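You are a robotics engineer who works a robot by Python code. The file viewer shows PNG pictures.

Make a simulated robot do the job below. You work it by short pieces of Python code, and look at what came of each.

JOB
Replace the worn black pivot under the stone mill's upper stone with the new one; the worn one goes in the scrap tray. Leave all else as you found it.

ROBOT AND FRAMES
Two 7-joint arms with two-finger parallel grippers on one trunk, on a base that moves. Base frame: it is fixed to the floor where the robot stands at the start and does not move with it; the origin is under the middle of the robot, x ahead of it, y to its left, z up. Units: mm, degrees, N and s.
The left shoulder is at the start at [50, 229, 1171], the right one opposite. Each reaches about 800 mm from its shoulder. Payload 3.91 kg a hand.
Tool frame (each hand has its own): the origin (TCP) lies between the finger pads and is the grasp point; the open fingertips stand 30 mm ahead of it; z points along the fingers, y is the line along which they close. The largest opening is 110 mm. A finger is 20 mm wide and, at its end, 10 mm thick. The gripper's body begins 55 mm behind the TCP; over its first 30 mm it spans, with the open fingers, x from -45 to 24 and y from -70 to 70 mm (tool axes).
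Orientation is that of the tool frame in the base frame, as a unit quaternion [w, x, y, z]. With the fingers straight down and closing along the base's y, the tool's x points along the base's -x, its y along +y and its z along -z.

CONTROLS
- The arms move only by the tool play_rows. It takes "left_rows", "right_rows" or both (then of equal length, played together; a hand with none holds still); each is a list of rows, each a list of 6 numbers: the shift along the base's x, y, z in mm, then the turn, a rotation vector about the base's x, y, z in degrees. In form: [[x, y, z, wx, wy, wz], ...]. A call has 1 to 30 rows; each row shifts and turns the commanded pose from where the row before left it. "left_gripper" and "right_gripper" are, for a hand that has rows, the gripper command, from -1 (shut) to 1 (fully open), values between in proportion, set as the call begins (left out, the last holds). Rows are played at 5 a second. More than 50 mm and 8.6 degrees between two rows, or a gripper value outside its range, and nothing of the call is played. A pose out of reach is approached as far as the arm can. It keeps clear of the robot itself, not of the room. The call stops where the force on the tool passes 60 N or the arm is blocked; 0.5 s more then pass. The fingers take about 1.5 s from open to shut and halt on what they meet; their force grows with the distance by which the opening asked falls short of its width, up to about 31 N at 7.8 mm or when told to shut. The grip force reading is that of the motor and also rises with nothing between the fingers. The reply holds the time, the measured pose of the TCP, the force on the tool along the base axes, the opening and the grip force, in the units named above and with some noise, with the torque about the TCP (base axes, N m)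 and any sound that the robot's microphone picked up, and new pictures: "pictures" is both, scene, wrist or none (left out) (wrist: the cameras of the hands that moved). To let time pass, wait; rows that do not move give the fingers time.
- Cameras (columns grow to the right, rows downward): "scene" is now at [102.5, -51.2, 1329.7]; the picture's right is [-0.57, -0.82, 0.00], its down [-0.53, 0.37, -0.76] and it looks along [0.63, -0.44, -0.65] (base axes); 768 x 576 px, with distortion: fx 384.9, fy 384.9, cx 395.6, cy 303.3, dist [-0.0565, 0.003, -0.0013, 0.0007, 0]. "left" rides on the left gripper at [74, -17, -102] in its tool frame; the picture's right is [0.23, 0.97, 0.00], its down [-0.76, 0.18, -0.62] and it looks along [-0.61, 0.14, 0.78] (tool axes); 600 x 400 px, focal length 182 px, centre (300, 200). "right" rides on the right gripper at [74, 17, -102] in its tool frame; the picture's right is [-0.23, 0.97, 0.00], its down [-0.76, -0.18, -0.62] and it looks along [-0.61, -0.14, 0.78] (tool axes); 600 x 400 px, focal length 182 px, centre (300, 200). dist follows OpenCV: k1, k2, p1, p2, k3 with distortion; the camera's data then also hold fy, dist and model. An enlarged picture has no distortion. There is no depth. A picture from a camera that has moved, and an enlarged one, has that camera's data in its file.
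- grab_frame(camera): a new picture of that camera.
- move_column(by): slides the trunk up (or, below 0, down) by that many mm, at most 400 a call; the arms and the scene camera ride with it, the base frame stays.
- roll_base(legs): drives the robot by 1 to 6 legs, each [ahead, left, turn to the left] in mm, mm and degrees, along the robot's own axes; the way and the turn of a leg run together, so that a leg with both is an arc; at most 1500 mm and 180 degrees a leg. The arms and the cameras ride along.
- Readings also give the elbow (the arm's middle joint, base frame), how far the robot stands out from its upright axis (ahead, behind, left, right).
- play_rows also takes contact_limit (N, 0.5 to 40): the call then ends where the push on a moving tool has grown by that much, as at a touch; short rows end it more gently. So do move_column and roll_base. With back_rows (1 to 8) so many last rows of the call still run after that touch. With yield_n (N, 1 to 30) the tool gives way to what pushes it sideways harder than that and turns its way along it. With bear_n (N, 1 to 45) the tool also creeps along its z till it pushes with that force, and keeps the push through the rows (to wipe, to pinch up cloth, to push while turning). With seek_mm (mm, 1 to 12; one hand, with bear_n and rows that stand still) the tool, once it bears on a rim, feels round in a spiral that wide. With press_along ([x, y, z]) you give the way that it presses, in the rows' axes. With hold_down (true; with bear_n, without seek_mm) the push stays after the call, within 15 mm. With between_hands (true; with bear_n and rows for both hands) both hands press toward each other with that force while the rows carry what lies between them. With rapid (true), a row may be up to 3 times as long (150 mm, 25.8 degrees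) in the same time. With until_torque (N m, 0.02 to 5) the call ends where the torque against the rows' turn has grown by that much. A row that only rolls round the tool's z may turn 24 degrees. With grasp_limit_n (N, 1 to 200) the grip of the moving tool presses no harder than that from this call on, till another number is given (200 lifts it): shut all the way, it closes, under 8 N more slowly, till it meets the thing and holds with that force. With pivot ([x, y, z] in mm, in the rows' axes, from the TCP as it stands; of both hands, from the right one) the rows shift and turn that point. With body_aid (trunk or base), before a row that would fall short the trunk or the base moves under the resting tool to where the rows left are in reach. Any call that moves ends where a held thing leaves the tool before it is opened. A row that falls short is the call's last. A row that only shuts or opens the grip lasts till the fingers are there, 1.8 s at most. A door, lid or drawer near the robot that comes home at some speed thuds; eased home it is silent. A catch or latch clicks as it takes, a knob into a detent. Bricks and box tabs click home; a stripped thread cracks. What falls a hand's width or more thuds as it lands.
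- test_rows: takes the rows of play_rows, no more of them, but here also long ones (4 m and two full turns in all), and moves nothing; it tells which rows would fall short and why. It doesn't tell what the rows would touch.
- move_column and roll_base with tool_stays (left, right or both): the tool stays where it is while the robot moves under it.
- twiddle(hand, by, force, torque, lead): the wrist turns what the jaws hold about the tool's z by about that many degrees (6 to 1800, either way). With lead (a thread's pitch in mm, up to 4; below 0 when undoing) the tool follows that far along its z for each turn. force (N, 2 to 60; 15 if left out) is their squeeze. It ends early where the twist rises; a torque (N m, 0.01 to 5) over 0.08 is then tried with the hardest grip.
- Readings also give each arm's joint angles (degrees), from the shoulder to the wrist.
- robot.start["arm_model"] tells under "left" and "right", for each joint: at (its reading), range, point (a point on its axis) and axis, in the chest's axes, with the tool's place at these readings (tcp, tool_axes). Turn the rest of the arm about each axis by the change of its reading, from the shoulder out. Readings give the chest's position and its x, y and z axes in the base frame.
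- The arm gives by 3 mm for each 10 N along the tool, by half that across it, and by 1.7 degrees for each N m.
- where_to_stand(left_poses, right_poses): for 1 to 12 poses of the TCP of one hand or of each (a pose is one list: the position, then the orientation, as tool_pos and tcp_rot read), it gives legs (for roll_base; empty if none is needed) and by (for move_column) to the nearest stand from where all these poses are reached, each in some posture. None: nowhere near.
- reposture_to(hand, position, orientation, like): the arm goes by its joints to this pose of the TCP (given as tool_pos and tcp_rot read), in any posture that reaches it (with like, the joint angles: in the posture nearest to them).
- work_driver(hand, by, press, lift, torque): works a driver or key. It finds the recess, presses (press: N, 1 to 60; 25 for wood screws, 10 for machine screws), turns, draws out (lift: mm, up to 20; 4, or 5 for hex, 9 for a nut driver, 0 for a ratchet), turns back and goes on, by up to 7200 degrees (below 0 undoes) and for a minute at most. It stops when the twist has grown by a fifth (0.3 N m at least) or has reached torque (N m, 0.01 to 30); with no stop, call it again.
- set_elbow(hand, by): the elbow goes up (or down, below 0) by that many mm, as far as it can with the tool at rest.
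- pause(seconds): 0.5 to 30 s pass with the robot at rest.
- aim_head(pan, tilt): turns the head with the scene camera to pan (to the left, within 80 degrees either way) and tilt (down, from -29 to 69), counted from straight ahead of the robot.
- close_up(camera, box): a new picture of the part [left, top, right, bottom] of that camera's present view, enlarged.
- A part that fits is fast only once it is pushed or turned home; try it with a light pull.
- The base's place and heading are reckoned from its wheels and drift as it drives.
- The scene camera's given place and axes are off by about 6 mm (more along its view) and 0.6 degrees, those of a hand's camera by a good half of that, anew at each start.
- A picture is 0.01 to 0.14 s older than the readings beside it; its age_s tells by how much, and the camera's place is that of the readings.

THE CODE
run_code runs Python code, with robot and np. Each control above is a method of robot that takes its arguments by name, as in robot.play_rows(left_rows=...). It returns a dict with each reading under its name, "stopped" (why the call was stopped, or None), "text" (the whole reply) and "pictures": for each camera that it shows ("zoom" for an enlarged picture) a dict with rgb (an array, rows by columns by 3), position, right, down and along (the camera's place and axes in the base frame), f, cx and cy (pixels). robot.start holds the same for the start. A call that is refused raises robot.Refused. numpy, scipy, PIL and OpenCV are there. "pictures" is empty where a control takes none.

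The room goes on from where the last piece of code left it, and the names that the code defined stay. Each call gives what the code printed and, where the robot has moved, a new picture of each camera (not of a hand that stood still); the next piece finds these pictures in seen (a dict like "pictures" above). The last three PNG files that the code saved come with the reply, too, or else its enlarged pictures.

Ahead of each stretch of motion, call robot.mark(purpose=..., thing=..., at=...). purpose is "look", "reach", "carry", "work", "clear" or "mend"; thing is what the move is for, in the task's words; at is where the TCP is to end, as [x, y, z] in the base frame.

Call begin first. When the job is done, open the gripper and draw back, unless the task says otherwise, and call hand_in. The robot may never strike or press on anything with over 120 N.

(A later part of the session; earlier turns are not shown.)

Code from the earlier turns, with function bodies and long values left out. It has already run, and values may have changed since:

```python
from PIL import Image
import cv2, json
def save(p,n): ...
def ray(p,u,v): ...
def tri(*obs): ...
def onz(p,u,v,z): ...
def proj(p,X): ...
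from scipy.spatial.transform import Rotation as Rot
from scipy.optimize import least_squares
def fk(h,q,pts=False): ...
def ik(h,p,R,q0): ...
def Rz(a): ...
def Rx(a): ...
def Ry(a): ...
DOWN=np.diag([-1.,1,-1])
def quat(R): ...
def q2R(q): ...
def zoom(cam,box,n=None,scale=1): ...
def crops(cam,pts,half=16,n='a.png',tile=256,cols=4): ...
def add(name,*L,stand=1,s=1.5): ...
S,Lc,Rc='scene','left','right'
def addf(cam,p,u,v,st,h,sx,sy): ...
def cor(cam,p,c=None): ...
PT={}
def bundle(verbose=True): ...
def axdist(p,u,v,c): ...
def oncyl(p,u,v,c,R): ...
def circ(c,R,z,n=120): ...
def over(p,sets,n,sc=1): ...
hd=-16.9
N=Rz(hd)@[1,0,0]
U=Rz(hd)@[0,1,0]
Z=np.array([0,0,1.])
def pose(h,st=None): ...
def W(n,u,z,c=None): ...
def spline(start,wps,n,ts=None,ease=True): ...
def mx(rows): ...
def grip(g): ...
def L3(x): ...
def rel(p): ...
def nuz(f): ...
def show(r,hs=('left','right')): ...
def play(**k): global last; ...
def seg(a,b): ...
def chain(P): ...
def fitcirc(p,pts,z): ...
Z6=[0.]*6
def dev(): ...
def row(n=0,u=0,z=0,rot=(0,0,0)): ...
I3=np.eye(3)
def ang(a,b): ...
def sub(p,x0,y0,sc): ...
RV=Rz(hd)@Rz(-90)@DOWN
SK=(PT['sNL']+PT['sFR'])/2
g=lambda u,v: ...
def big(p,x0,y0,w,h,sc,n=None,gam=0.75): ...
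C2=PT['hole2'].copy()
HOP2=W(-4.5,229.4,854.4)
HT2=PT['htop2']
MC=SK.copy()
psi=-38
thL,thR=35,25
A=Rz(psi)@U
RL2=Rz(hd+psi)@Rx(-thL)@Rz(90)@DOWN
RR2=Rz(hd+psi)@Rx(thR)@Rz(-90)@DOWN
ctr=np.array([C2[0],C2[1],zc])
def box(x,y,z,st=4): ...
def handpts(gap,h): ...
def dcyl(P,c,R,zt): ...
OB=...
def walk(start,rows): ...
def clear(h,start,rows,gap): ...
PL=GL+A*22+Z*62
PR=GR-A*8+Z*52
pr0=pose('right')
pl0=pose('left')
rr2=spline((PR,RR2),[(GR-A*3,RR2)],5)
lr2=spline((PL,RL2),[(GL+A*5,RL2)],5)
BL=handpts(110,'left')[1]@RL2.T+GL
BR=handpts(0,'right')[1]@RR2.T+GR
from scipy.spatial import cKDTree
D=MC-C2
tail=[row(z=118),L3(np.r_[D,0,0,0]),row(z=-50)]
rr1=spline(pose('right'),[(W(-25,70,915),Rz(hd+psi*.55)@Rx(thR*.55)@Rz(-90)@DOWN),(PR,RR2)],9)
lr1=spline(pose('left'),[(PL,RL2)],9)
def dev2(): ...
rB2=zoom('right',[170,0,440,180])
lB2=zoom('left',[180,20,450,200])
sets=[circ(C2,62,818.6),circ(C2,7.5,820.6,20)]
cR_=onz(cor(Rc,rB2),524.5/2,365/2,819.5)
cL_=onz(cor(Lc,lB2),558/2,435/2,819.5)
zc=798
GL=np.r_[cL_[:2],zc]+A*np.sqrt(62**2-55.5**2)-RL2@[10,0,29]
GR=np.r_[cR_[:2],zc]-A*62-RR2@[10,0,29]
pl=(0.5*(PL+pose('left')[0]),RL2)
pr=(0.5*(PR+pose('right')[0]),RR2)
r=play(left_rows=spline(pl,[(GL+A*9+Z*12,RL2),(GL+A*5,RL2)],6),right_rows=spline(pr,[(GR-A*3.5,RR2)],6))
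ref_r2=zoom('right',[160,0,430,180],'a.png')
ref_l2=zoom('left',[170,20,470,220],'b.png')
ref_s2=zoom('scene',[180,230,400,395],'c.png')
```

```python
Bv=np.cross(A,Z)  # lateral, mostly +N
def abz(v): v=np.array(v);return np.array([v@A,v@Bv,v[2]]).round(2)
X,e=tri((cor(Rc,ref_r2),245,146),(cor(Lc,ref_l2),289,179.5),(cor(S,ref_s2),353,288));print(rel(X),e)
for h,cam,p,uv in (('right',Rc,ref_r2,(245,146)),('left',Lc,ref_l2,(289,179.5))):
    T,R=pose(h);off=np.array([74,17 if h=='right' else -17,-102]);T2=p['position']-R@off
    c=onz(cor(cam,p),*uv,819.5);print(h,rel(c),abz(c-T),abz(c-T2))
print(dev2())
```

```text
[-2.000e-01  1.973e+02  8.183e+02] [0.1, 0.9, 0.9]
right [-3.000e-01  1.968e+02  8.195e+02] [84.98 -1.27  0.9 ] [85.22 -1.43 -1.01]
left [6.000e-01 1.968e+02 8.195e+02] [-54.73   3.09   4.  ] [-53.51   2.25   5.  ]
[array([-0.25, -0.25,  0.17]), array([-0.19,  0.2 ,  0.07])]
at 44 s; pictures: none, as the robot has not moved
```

```python
def rab(a=0,b=0,z=0,rot=(0,0,0)): return L3(np.r_[a*A+b*Bv+z*Z,rot[0]*A+rot[1]*Bv+rot[2]*Z])
piv=L3((pose('left')[0]-pose('right')[0])/2)
r=play(left_rows=[rab(0,2.4,0.5)]+[Z6]*5,right_rows=[rab(0,-1.3,0.5)]+[Z6]*5,between_hands=True,bear_n=38,pivot=piv);st17=r
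def showab(r):
    for h in ('left','right'): print(h,'F',abz(r[h+'_wrist_force']),'T',abz(r[h+'_wrist_torque']))
    print('dev',[abz(np.degrees(Rot.from_matrix(pose(h)[1]@R.T).as_rotvec())) for h,R in (('left',RL2),('right',RR2))])
showab(r)
ref_r3=zoom('right',[160,0,430,180],'a.png');ref_l3=zoom('left',[170,20,470,220],'b.png');ref_s3=zoom('scene',[180,230,400,395],'c.png')
```

```text
t 45.8 stopped: None
  left nuz [ 31.6 242.  817.4] F [22.47 26.48 -1.4 ] T [ 0.57 -0.5   0.08] gap 110.3 gf 0.2 q [69.3, 21.5, -87.1, 43.6, -68.3, 82.4, -110.6]
  right nuz [-46.6 132.9 814.2] F [-22.81 -32.95   1.  ] T [-0.77  0.54 -0.01] gap 0.0 gf 24.2 q [52.4, 14.8, -75.5, 89.6, -133.4, 72.2, 18.7]
  > left_mean force: [21.41, 14.12, -1.74]
  > right_mean force: [-23.93, -18.79, 0.2]
  > left joints allow a turn about the tool's z of: [60.0, -290.0]
  > right joints allow a turn about the tool's z of: [180.0, -230.0]
left F [34.7   1.41 -1.4 ] T [-0.04  0.75  0.08]
right F [-40.01   2.32   1.  ] T [-0.05 -0.94 -0.01]
dev [array([-0.16,  2.53,  1.38]), array([-0.24, -3.59, -0.57])]
at 46 s; pictures: scene, right, a.png, b.png, c.png
```

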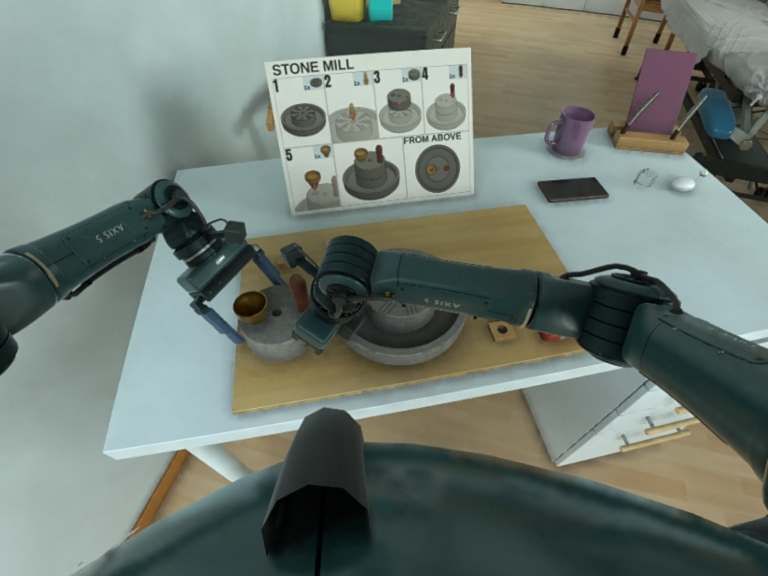

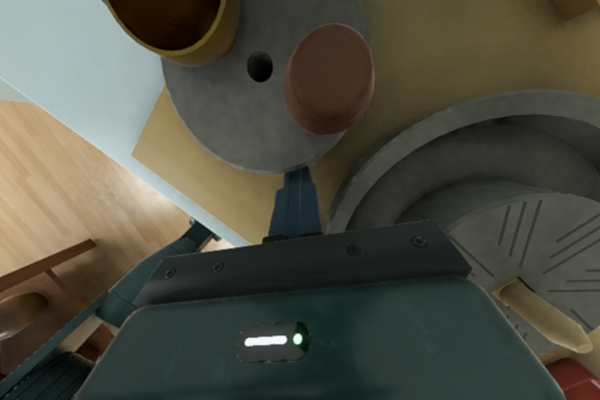

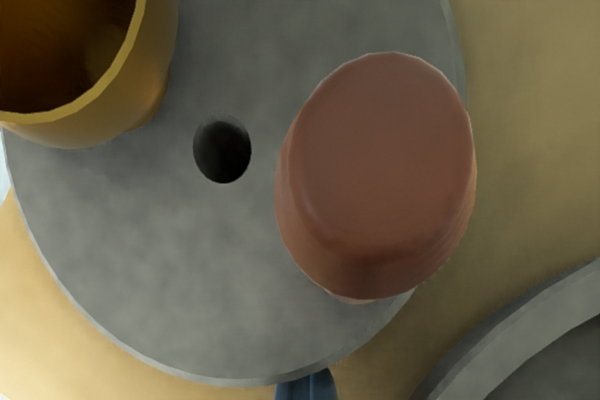

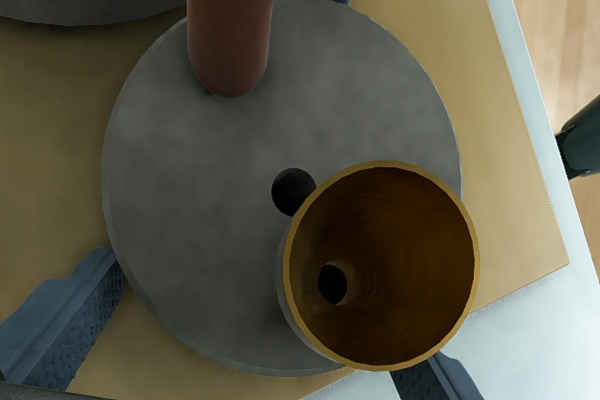

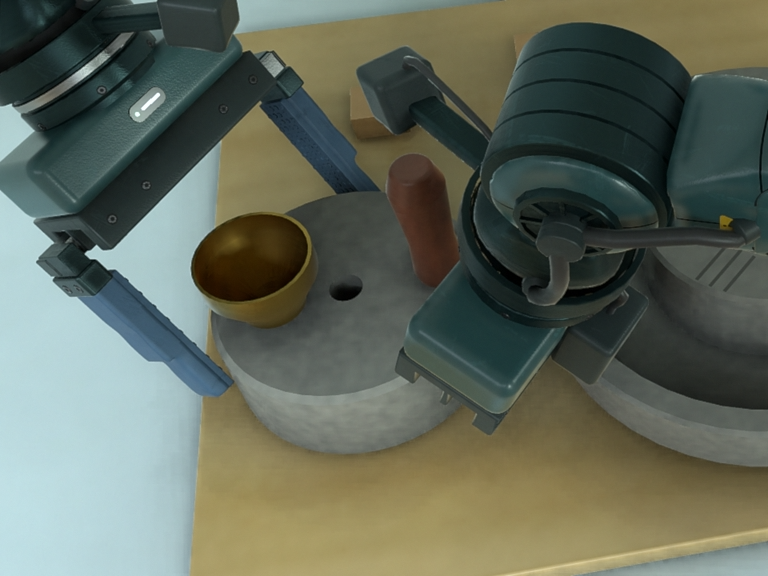

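```python
robot.mark(purpose='carry',thing='upper stone',at=L3(GR+(MC-C2)*[1,1,0]+Z*62))
dz=[3,4,5,5,4,3]
r=play(left_rows=[rab(z=d) for d in dz],right_rows=[rab(z=d) for d in dz],between_hands=True,bear_n=38);st18=r
showab(r)
a=zoom('right',[160,0,430,180]);b=zoom('left',[170,20,470,220]);c=zoom('scene',[180,230,400,395],'b.png')
Image.fromarray(np.vstack([np.hstack([ref_r3['rgb'],a['rgb']]),np.hstack([ref_l3['rgb'],b['rgb']])])).save('a.png')
```

```text
t 47.5 stopped: None
  left nuz [ 29.1 242.7 836.3] F [22.39 31.57 -7.3 ] T [ 0.8  -0.55 -0.06] gap 110.3 gf 0.7 q [71.2, 23.7, -86.9, 48.1, -68.6, 83.5, -107.3]
  right nuz [-45.2 135.  834. ] F [-21.82 -32.76  -7.2 ] T [-0.93  0.65 -0.01] gap 0.0 gf 24.2 q [54.3, 14.6, -74.6, 91.1, -131.6, 75.2, 19.2]
  > left joints allow a turn about the tool's z of: [60.0, -290.0]
  > right joints allow a turn about the tool's z of: [180.0, -220.0]
left F [38.66 -1.79 -7.3 ] T [ 0.06  0.97 -0.06]
right F [-39.25   2.97  -7.2 ] T [-0.06 -1.13 -0.01]
dev [array([0.28, 3.06, 1.31]), array([-0.43, -4.26, -0.43])]
at 48 s; pictures: scene, right, left, b.png, a.png
```

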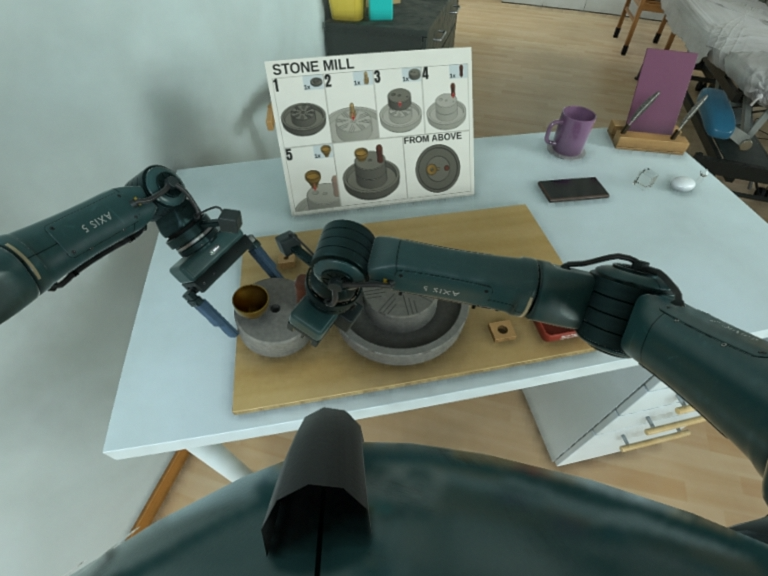

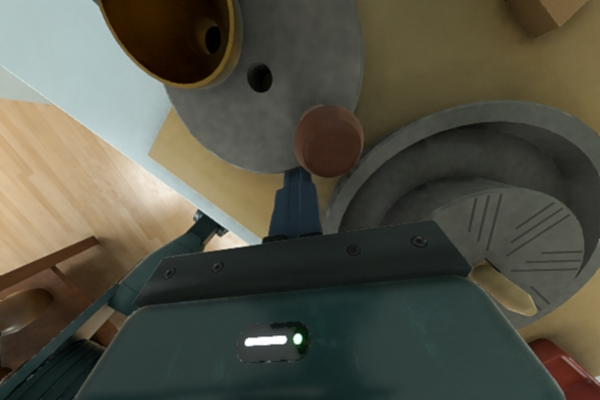

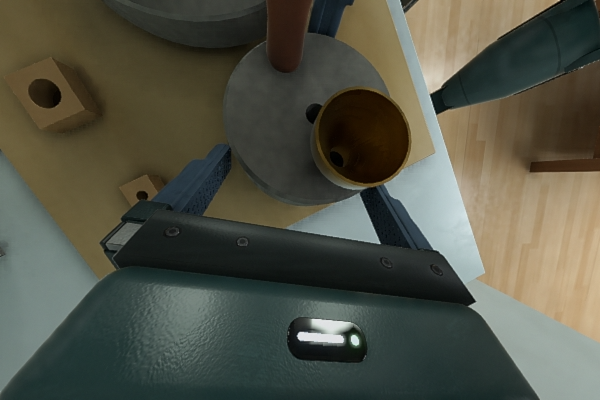

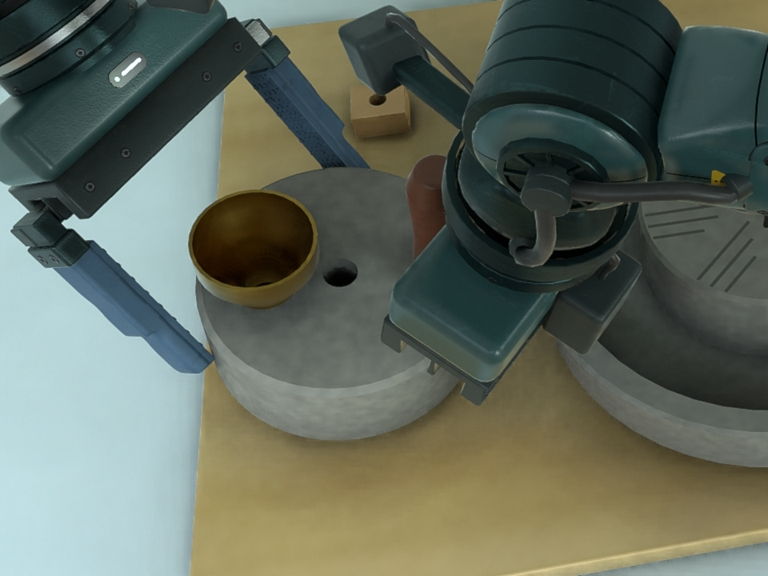

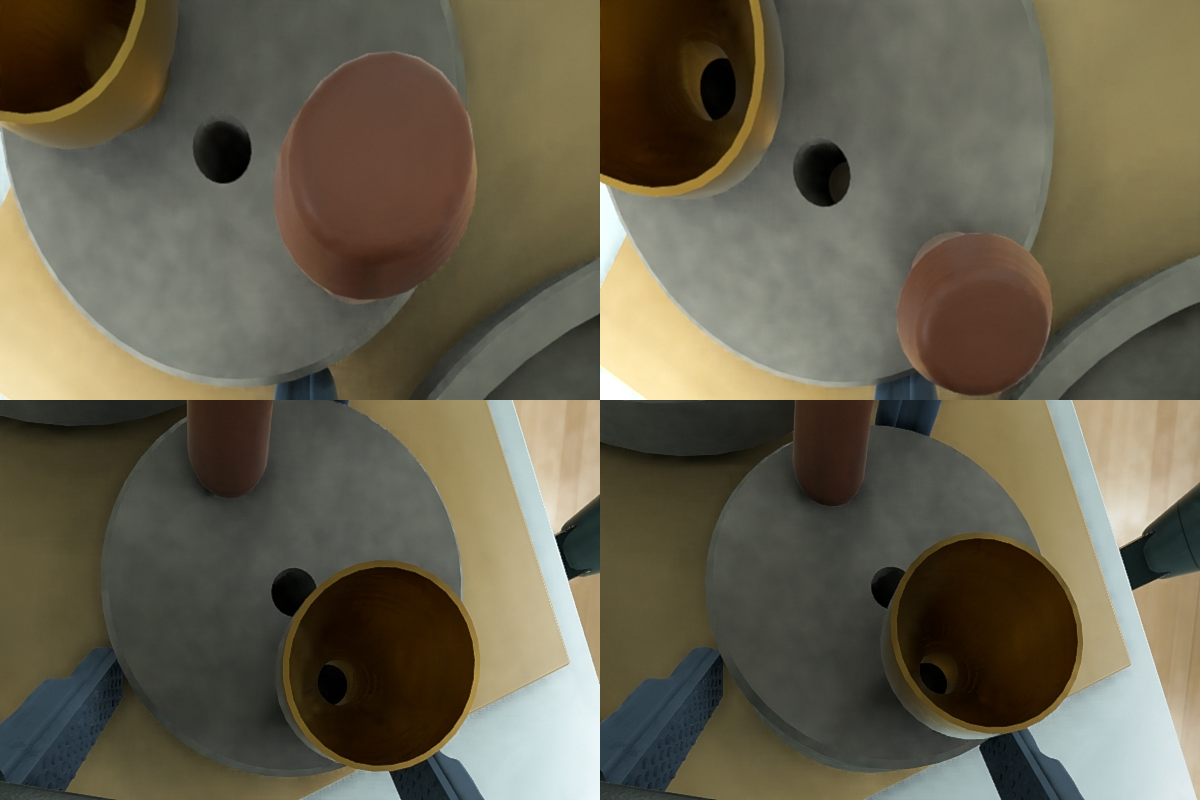

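```python
def fitstone(obs,x0=None):
    # stone frame: origin hole top, handle along -y at yaw 0; x=[pos3, rotvec3 in n,u,z]
    Bm=np.stack([N,U,Z],1)
    loc={'hole':np.zeros(3),'htop':np.array([0,-43.8,71.3]),'hop':np.array([0,32,34.3])}
    def f(x):
        R=Bm@Rot.from_rotvec(np.radians(x[3:])).as_matrix();r=[]
        for kind,p,u,v in obs:
            o,d=ray(p,u,v)
            if kind in loc:
                r+=list(np.cross(x[:3]+R@loc[kind]-o,d))
            else:
                cc,rad={'edge':(np.array([0,0,0]),60.0),'rim':(loc['hop'],26.0)}[kind]
                ol=R.T@(o-x[:3])-cc;dl=R.T@d;q=ol-dl*ol[2]/dl[2];r.append(np.hypot(q[0],q[1])-rad)
        return np.array(r)
    o=least_squares(f,np.r_[C2,0,0,0] if x0 is None else x0)
    R=Bm@Rot.from_rotvec(np.radians(o.x[3:])).as_matrix()
    print('hole',rel(o.x[:3]),'rot abz',abz(Bm@o.x[3:]),'max res',np.abs(o.fun).max().round(1),'bottom hole',rel(o.x[:3]-48*R[:,2]))
    for h,g in (('left',55.3),('left',-55.3),('right',0)):
        T,Rt=pose(h);P=T+Rt@[10,g,29];q=R.T@(P-o.x[:3]);print('  ',h,'contact z',P[2].round(1),'below top',(-q[2]).round(1),'r',np.hypot(q[0],q[1]).round(1))
    print('   lowest edge z',(o.x[2]-48*R[2,2]-60*np.hypot(R[2,0],R[2,1])).round(1))
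    return o.x,R
ra,lb,sc_=cor(Rc,a),cor(Lc,b),cor(S,c)
xs,Rs=fitstone([('hole',ra,222,172.5),('hole',sc_,340.5,273.5),('hole',lb,291,188),('htop',ra,380,330),('rim',lb,290,230),('rim',lb,483,240),('rim',lb,382,133),('rim',lb,387,334),('rim',sc_,189,241),('rim',sc_,319,230),('rim',sc_,258,190),('rim',sc_,248,287),('rim',ra,60,197),('rim',ra,164,60)])
last=st17
ra,lb,sc_=cor(Rc,ref_r3),cor(Lc,ref_l3),cor(S,ref_s3)
fitstone([('hole',ra,222,149),('hole',sc_,346,288),('hole',lb,294,192),('htop',ra,383,155),('rim',lb,283,262),('rim',lb,480,265),('rim',lb,383,160),('rim',lb,378,372),('rim',sc_,191,262),('rim',sc_,312,248),('rim',sc_,258,212),('rim',sc_,245,301)])
last=st18
```

```text
hole [ -3.4 199.3 834.4] rot abz [0.54 9.94 3.61] max res 1.1 bottom hole [  1.1 206.3 787.2]
   left contact z 817.2 below top 22.8 r 61.2
   left contact z 816.7 below top 22.1 r 61.8
   right contact z 810.4 below top 13.8 r 60.5
   lowest edge z 776.8
hole [2.000e-01 2.009e+02 8.186e+02] rot abz [ 0.77 -0.41  4.05] max res 1.4 bottom hole [-6.000e-01  2.010e+02  7.706e+02]
   left contact z 798.1 below top 21.0 r 60.9
   left contact z 798.5 below top 19.2 r 62.9
   right contact z 790.9 below top 28.2 r 62.5
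   lowest edge z 769.7
at 48 s; pictures: none, as the robot has not moved
```

```python
robot.mark(purpose='mend',thing='upper stone',at=L3(pose('right')[0]+Z*8))
a0,b0,c0=a,b,c
r=play(left_rows=[rab(z=-d) for d in (1,1,1,1,0,0,0)],right_rows=[rab(z=d) for d in (0.5,1,1,0.5,0,0,0)],between_hands=True,bear_n=40);st19=r
showab(r)
a=zoom('right',[160,0,430,180]);b=zoom('left',[170,20,470,220]);c=zoom('scene',[180,230,400,395],'b.png')
Image.fromarray(np.vstack([np.hstack([a0['rgb'],a['rgb']]),np.hstack([b0['rgb'],b['rgb']])])).save('a.png')
```

```text
t 49.2 stopped: None
  left nuz [ 29.4 243.7 831.8] F [23.35 34.27 -5.2 ] T [ 0.83 -0.6  -0.1 ] gap 110.3 gf 0.6 q [70.9, 23.5, -87.1, 47.8, -68.9, 83.0, -107.5]
  right nuz [-45.3 133.3 838.3] F [-22.51 -33.91  -4.5 ] T [-0.91  0.61  0.01] gap 0.0 gf 24.2 q [54.6, 14.7, -74.4, 91.5, -131.4, 75.7, 19.4]
  > left_mean force: [31.23, 25.91, -5.1]
  > right_mean force: [-31.5, -25.62, -4.38]
  > left joints allow a turn about the tool's z of: [60.0, -290.0]
  > right joints allow a turn about the tool's z of: [180.0, -220.0]
left F [41.38 -2.7  -5.2 ] T [ 0.04  1.03 -0.1 ]
right F [-40.58   3.13  -4.5 ] T [-0.08 -1.09  0.01]
dev [array([0.17, 3.4 , 1.31]), array([-0.44, -4.15, -0.54])]
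at 49 s; pictures: scene, right, left, b.png, a.png
```

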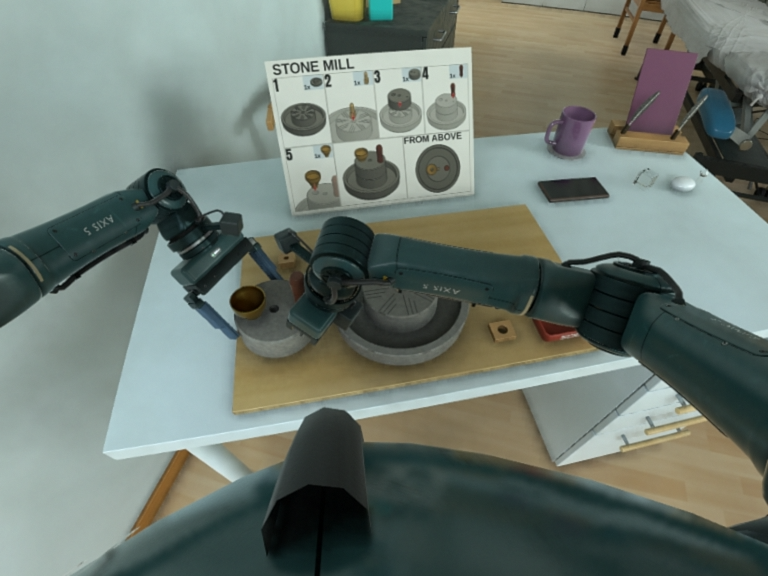

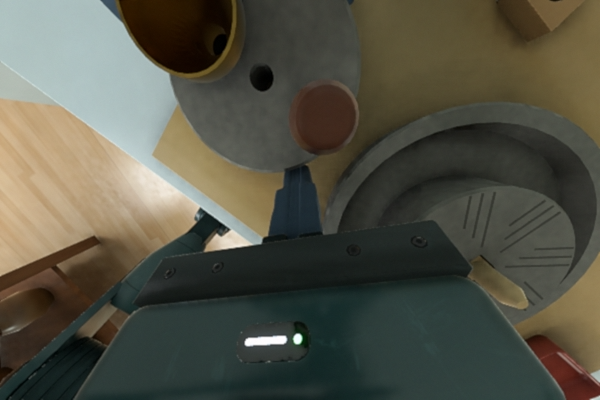

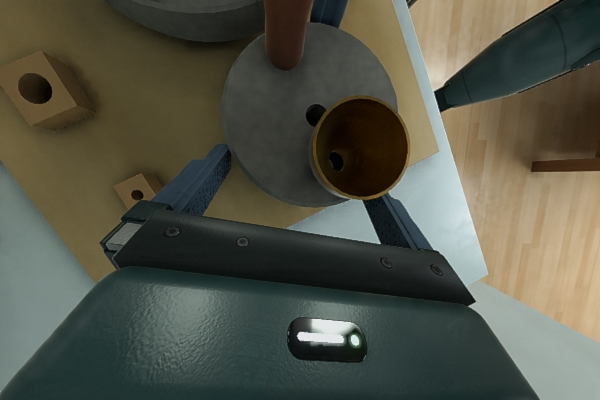

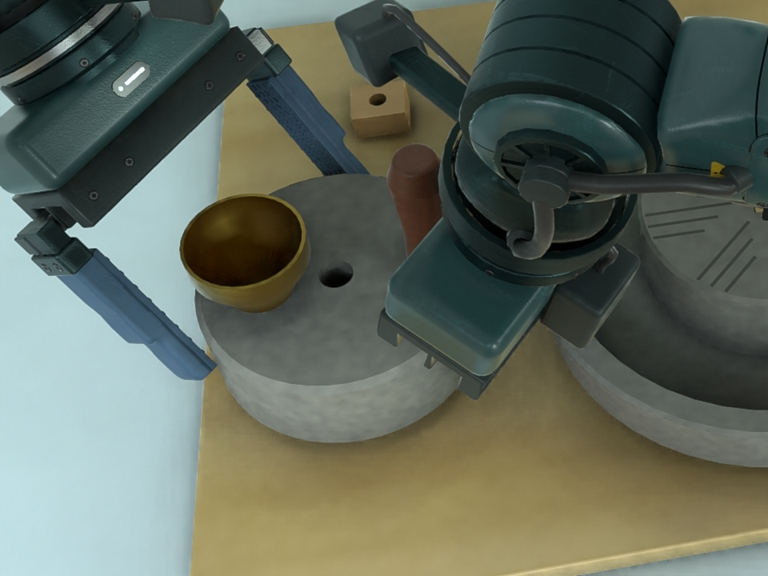

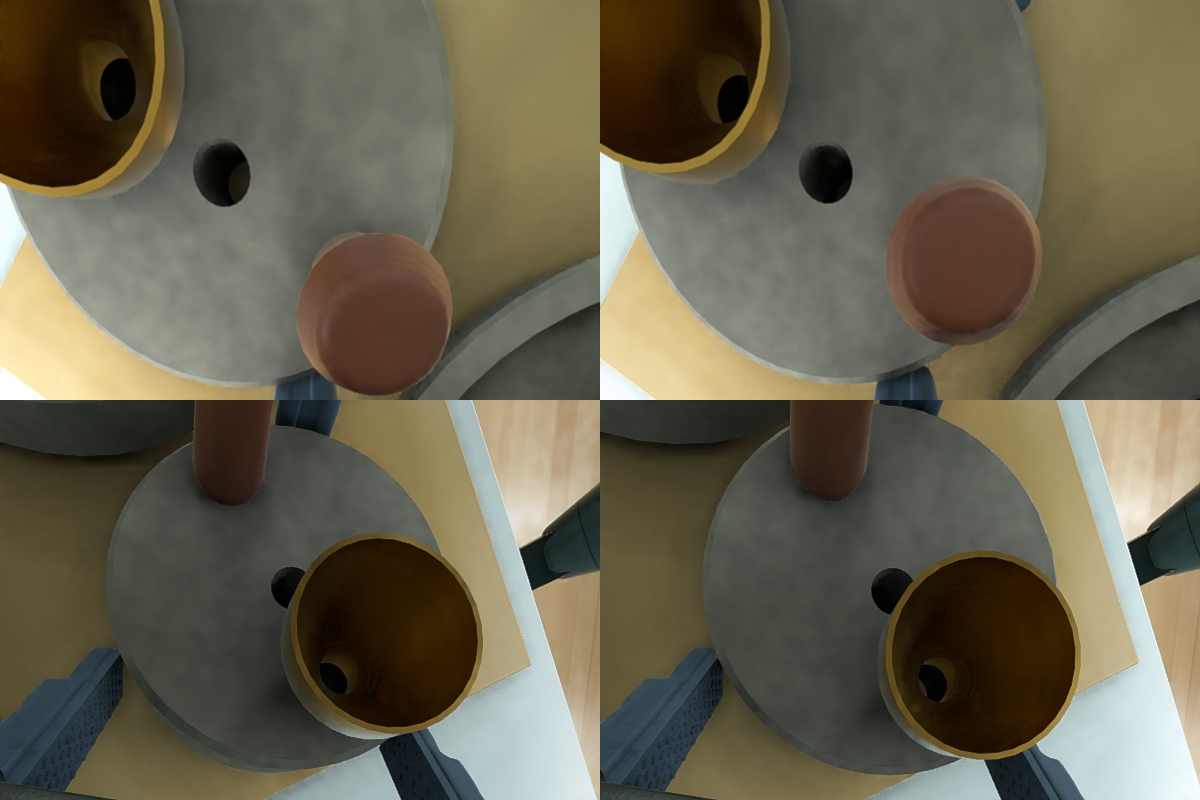

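```python
ra,lb,sc_=cor(Rc,a),cor(Lc,b),cor(S,c)
xs,Rs=fitstone([('hole',ra,225.5,171.5),('hole',sc_,336,274.5),('hole',lb,292.5,191),('htop',ra,369,262),('htop',sc_,415,160),('rim',lb,286,250),('rim',lb,481,255),('rim',lb,382,150),('rim',lb,384,360),('rim',sc_,180,248),('rim',sc_,307,235),('rim',sc_,250,194),('rim',sc_,238,287),('rim',ra,60,173),('rim',ra,170,30)])
print(st19['text'])
d=zoom('scene',[215,285,343,381],'a.png')
```

```text
hole [-8.000e-01  2.030e+02  8.311e+02] rot abz [0.64 4.48 3.48] max res 1.6 bottom hole [  1.  206.3 783.2]
   left contact z 812.5 below top 21.3 r 60.8
   left contact z 812.2 below top 20.3 r 61.0
   right contact z 814.8 below top 11.3 r 64.2
   lowest edge z 778.5
t: 49.2
left_tool_pos: [717.0, -35.2, 831.8]
left_tcp_rot: [-0.259, -0.301, 0.914, -0.084]
left_wrist_force: [32.3, 26.0, -5.2]
left_mean force: [31.23, 25.91, -5.1]
left_wrist_torque: [0.62, -0.82, -0.1]
left_finger_gap: 110.3
left_gripper_force: 0.6
left_joint angles: [70.9, 23.5, -87.1, 47.8, -68.9, 83.0, -107.5]
left_elbow: [572.1, 206.4, 1076.1]
right_tool_pos: [613.4, -119.1, 838.3]
right_tcp_rot: [-0.05, 0.939, 0.293, 0.174]
right_wrist_force: [-31.4, -25.9, -4.5]
right_mean force: [-31.5, -25.62, -4.38]
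right_wrist_torque: [-0.69, 0.85, 0.01]
right_finger_gap: 0.0
right_gripper_force: 24.2
right_joint angles: [54.6, 14.7, -74.4, 91.5, -131.4, 75.7, 19.4]
right_elbow: [365.5, -387.5, 999.5]
left joints allow a turn about the tool's z of: [60.0, -290.0]
right joints allow a turn about the tool's z of: [180.0, -220.0]
trunk travel left (down, up): [-392.0, 111.0]
robot x, y, heading: [157.8, -21.6, -16.8]
stands out: [647.0, 295.0, 395.0, 351.0]
chest position: [161.3, -22.2, 1172.1]
chest axes: [[0.9566, -0.2913, -0.0013], [0.2913, 0.9566, -0.0003], [0.0013, -0.0001, 1.0]]
head pan, tilt: [-10.1, 52.0]
at 49 s; pictures: a.png
```

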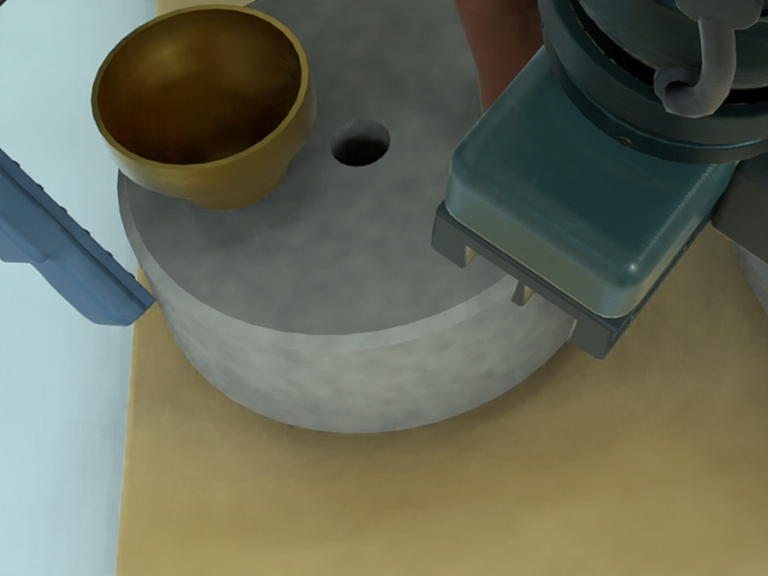

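```python
a0,b0,c0=a,b,c
r=robot.pause(seconds=2);last=r;show(r);showab(r)
a=zoom('right',[160,0,430,180]);b=zoom('left',[170,20,470,220]);c=zoom('scene',[180,230,400,395])
Image.fromarray(np.vstack([np.hstack([a0['rgb'],a['rgb']]),np.hstack([b0['rgb'],b['rgb']])])).save('a.png')
Image.fromarray(np.hstack([c0['rgb'],c['rgb']])).save('b.png')
```

```text
t 51.2 stopped: None
  left nuz [ 29.4 243.8 831.4] F [23.22 32.97 -5.1 ] T [ 0.88 -0.62 -0.07] gap 110.3 gf 0.6 q [70.8, 23.5, -87.1, 47.8, -69.0, 83.0, -107.4]
  right nuz [-45.2 133.3 838.4] F [-22.79 -33.68  -4.2 ] T [-0.89  0.56  0.05] gap 0.0 gf 24.5 q [54.6, 14.7, -74.4, 91.6, -131.4, 75.7, 19.4]
  > left_mean force: [31.82, 25.5, -5.28]
  > right_mean force: [-31.58, -25.54, -3.97]
left F [40.28 -2.   -5.1 ] T [ 0.05  1.07 -0.07]
right F [-40.57   2.77  -4.2 ] T [-0.1  -1.05  0.05]
dev [array([0.31, 3.44, 1.38]), array([-0.48, -4.04, -0.55])]
at 51 s; pictures: scene, a.png, b.png
```

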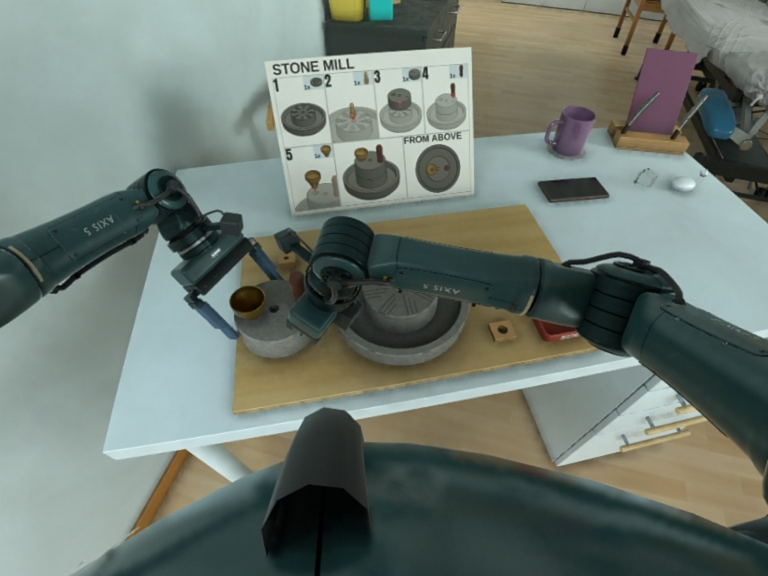

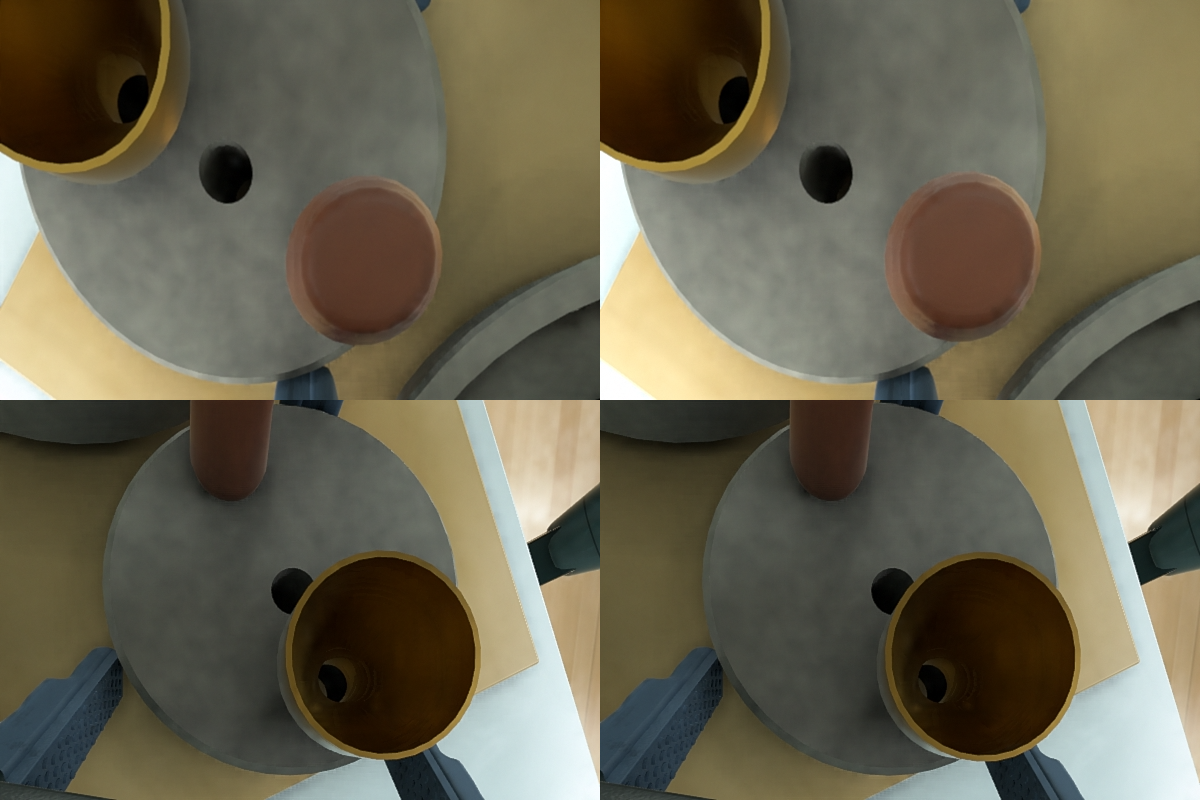

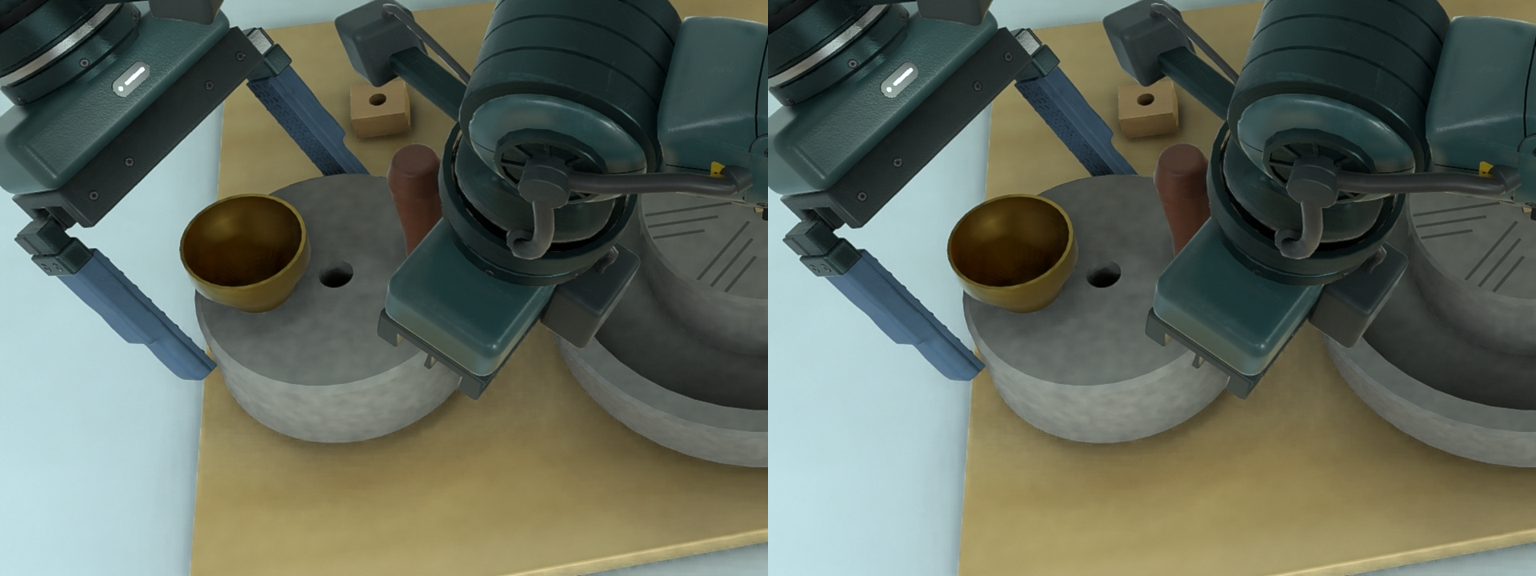

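```python
robot.mark(purpose='carry',thing='upper stone',at=L3(pose('right')[0]+(MC-xs[:3])*[1,1,0]+Z*62))
refa,refb=a,b
def shift(p0,p1,box,m=30):
    x0,y0,x1,y1=box;g0=cv2.cvtColor(p0['rgb'],cv2.COLOR_RGB2GRAY);g1=cv2.cvtColor(p1['rgb'],cv2.COLOR_RGB2GRAY)
    res=cv2.matchTemplate(g1[y0-m:y1+m,x0-m:x1+m],g0[y0:y1,x0:x1],cv2.TM_CCOEFF_NORMED);_,v,_,l=cv2.minMaxLoc(res);return l[0]-m,l[1]-m,round(v,2)
def check():
    global a,b
    a=zoom('right',[160,0,430,180]);b=zoom('left',[170,20,470,220])
    s=[shift(refa,a,(190,130,265,215)),shift(refb,b,(200,50,290,120)),shift(refb,b,(262,158,318,212))]
    print('shifts px',s)
    Image.fromarray(np.vstack([np.hstack([refa['rgb'],a['rgb']]),np.hstack([refb['rgb'],b['rgb']])])).save('a.png')
    return s
dz=[4,8,10,10,8,4]
r=play(left_rows=[rab(z=d) for d in dz],right_rows=[rab(z=d) for d in dz],between_hands=True,bear_n=40);showab(r);check()
```

```text
t 52.9 stopped: None
  left nuz [ 31.5 244.3 873.5] F [ 23.61  34.77 -13.9 ] T [ 0.93 -0.7  -0.11] gap 110.3 gf 0.9 q [74.4, 26.3, -86.1, 53.7, -68.5, 85.7, -102.9]
  right nuz [-45.4 134.4 884.8] F [-24.17 -35.35  -1.2 ] T [-0.85  0.58  0.  ] gap 0.0 gf 24.2 q [58.3, 14.9, -71.9, 95.4, -128.1, 80.9, 20.9]
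  > left joints allow a turn about the tool's z of: [70.0, -290.0]
  > right joints allow a turn about the tool's z of: [180.0, -210.0]
left F [ 41.93  -2.8  -13.9 ] T [ 0.02  1.17 -0.11]
right F [-42.74   2.72  -1.2 ] T [-0.07 -1.03  0.  ]
dev [array([0.45, 3.61, 1.23]), array([-0.41, -3.88, -0.5 ])]
shifts px [(1, -1, 0.93), (0, 0, 0.98), (2, 2, 0.91)]
at 53 s; pictures: scene, right, left, a.png
```

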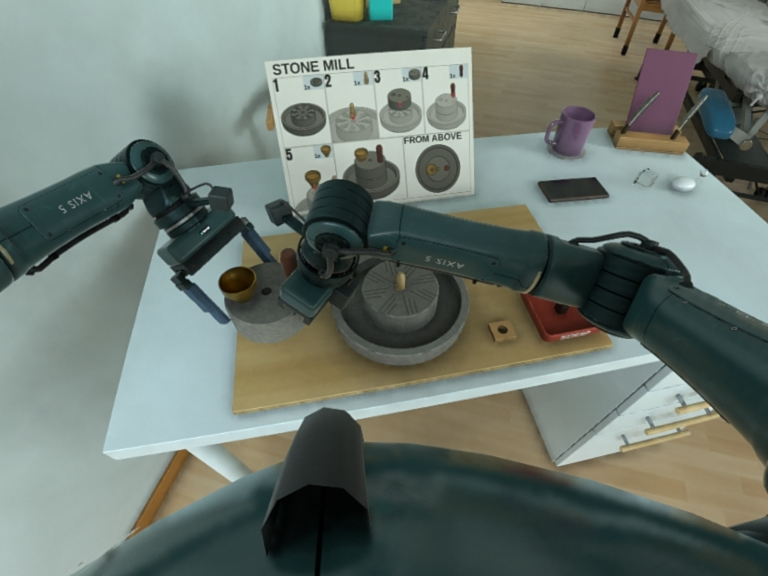

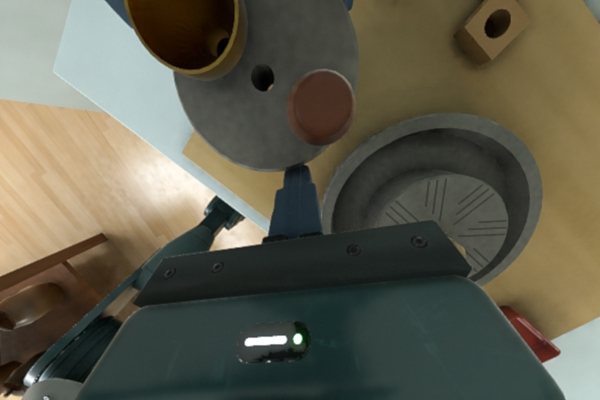

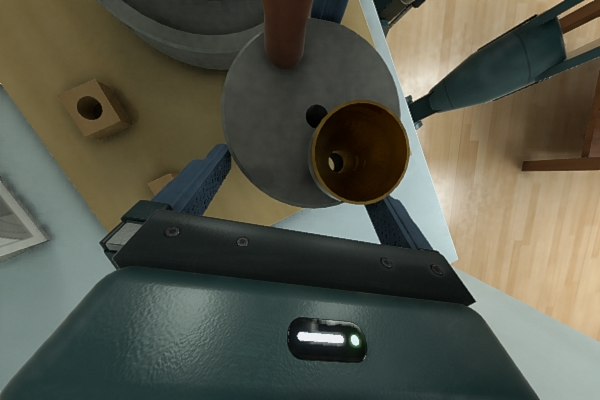

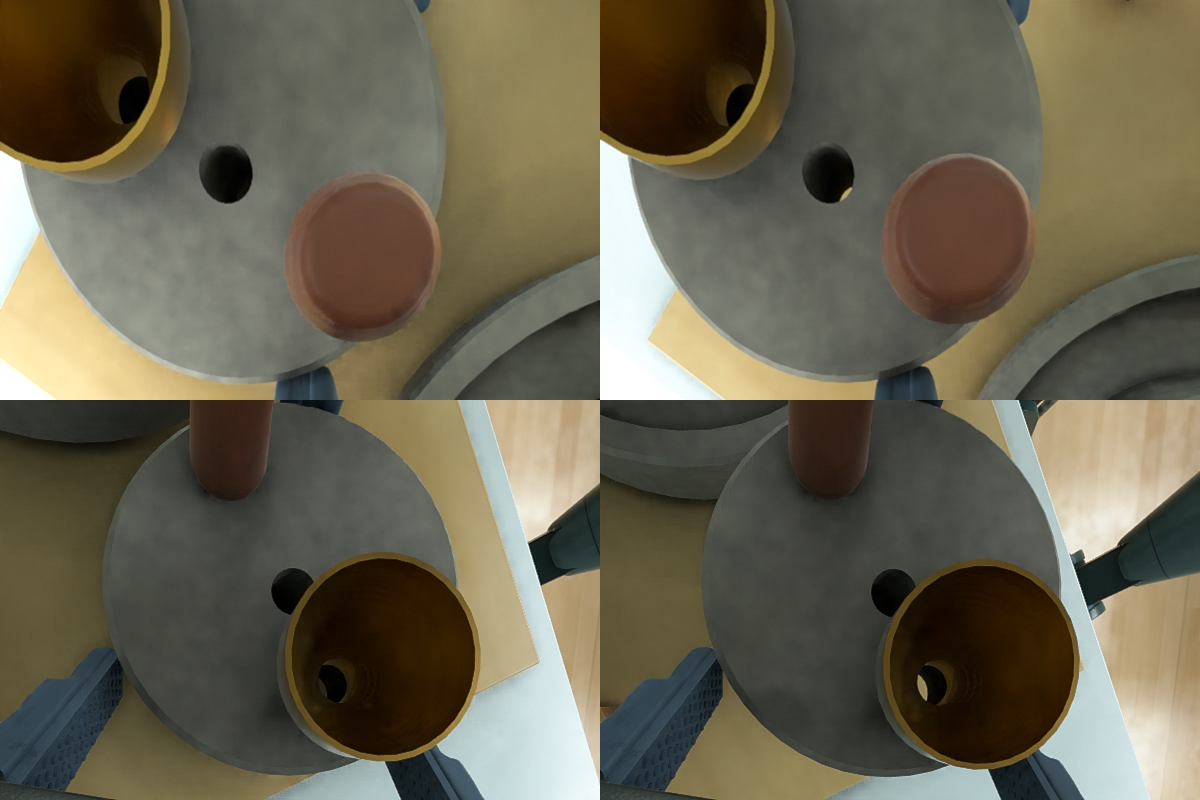

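```python
refa,refb=a,b
dz=[5,10,14,14,10,6];du=[0,0,-1,-3,-5,-6]
r=play(left_rows=[row(0,u,d+0.3) for u,d in zip(du,dz)],right_rows=[row(0,u,d) for u,d in zip(du,dz)],between_hands=True,bear_n=40);showab(r);check();st20=r
c=zoom('scene',[180,190,400,355],'b.png')
```

```text
t 54.5 stopped: None
  left nuz [ 31.6 228.1 933.6] F [ 20.89  33.42 -13.2 ] T [ 0.92 -0.67 -0.23] gap 110.3 gf 0.2 q [79.5, 26.8, -84.4, 58.0, -67.0, 89.8, -96.9]
  right nuz [-45.8 118.4 944.6] F [-21.22 -33.    -0.7 ] T [-0.83  0.48  0.  ] gap 0.0 gf 24.6 q [63.2, 17.1, -67.7, 100.6, -122.5, 87.3, 22.1]
  > left joints allow a turn about the tool's z of: [70.0, -290.0]
  > right joints allow a turn about the tool's z of: [180.0, -200.0]
left F [ 39.19  -4.11 -13.2 ] T [ 0.04  1.14 -0.23]
right F [-39.07   3.59  -0.7 ] T [-0.13 -0.95  0.  ]
dev [array([0.52, 3.28, 1.09]), array([-0.51, -3.56, -0.52])]
shifts px [(2, 0, 0.99), (0, 0, 0.97), (0, 0, 0.99)]
at 55 s; pictures: scene, right, left, a.png, b.png
```

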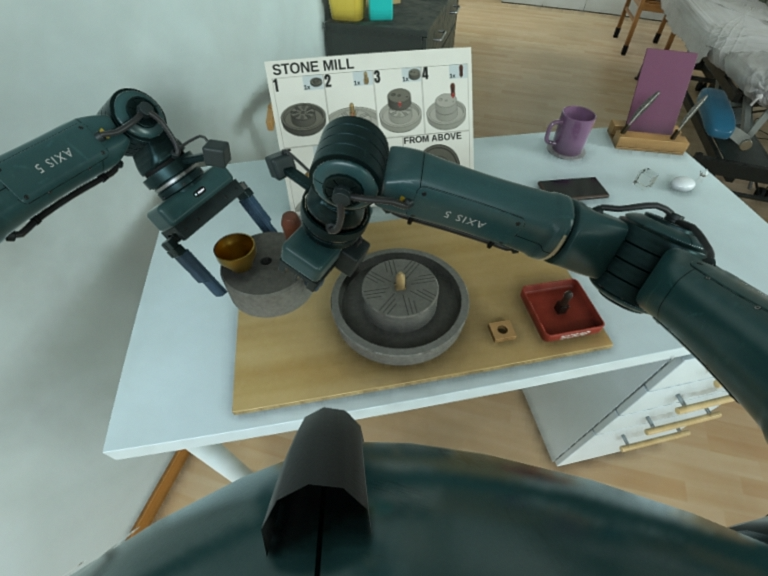

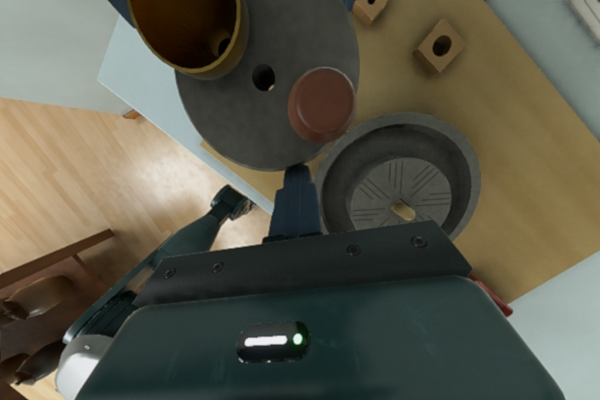

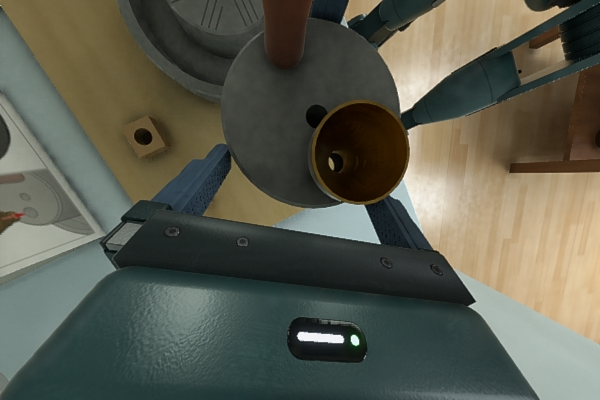

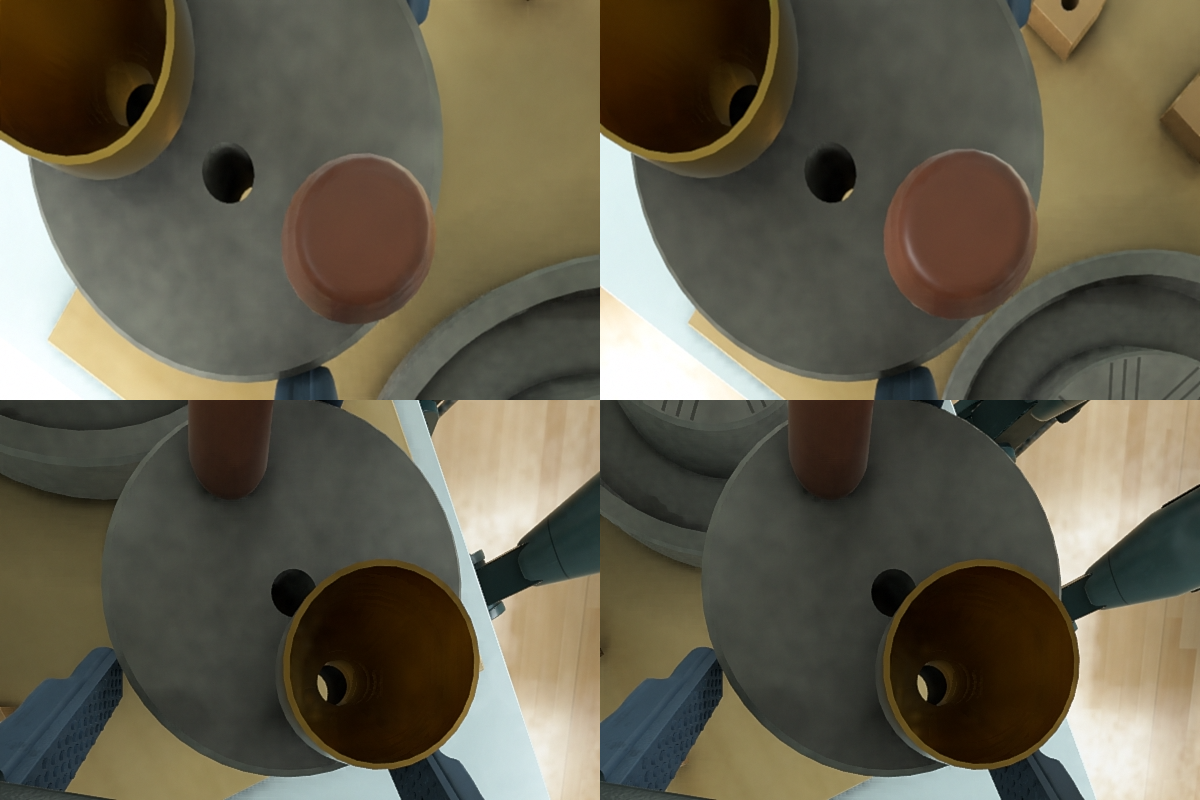

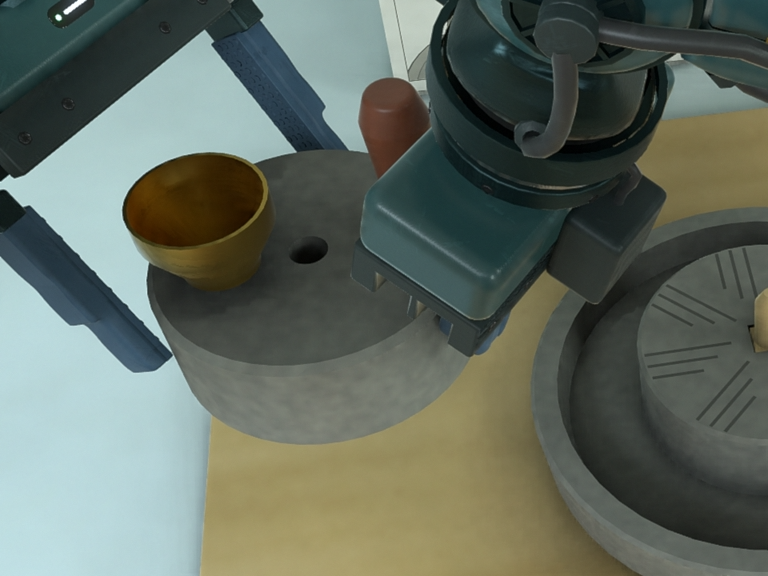

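```python
ra,lb,sc_=cor(Rc,a),cor(Lc,b),cor(S,c)
xs,Rs=fitstone([('hole',ra,230.5,172),('hole',sc_,309,250),('hole',lb,293.5,193),('htop',ra,368,221),('htop',sc_,389,94),('rim',lb,283,262),('rim',lb,480,265),('rim',lb,382,159),('rim',lb,380,370),('rim',sc_,122,208),('rim',sc_,269,193),('rim',sc_,205,152),('rim',sc_,183,249),('rim',ra,58,163),('rim',ra,177,25)],np.r_[W(0,188,935),0,0,0])
print(rel(SK))
D=SK-(xs[:3]-48*Rs[:,2]);D[2]=0
rows=spline((np.zeros(3),I3),[(D,I3)],12);print(mx(rows))
print(robot.test_rows(left_rows=rows+[row(z=-55)],right_rows=rows+[row(z=-55)])['text'])
```

```text
hole [-2.000e-01  1.886e+02  9.353e+02] rot abz [1.15 1.96 4.45] max res 1.1 bottom hole [ -0.  190.5 887.3]
   left contact z 914.7 below top 22.6 r 59.4
   left contact z 913.7 below top 21.3 r 63.0
   right contact z 921.3 below top 11.7 r 64.4
   lowest edge z 884.9
[5.000e-01 2.000e-01 8.404e+02]
(np.float64(21.1), np.float64(0.0))
every row is in reach
at 55 s; pictures: scene
```

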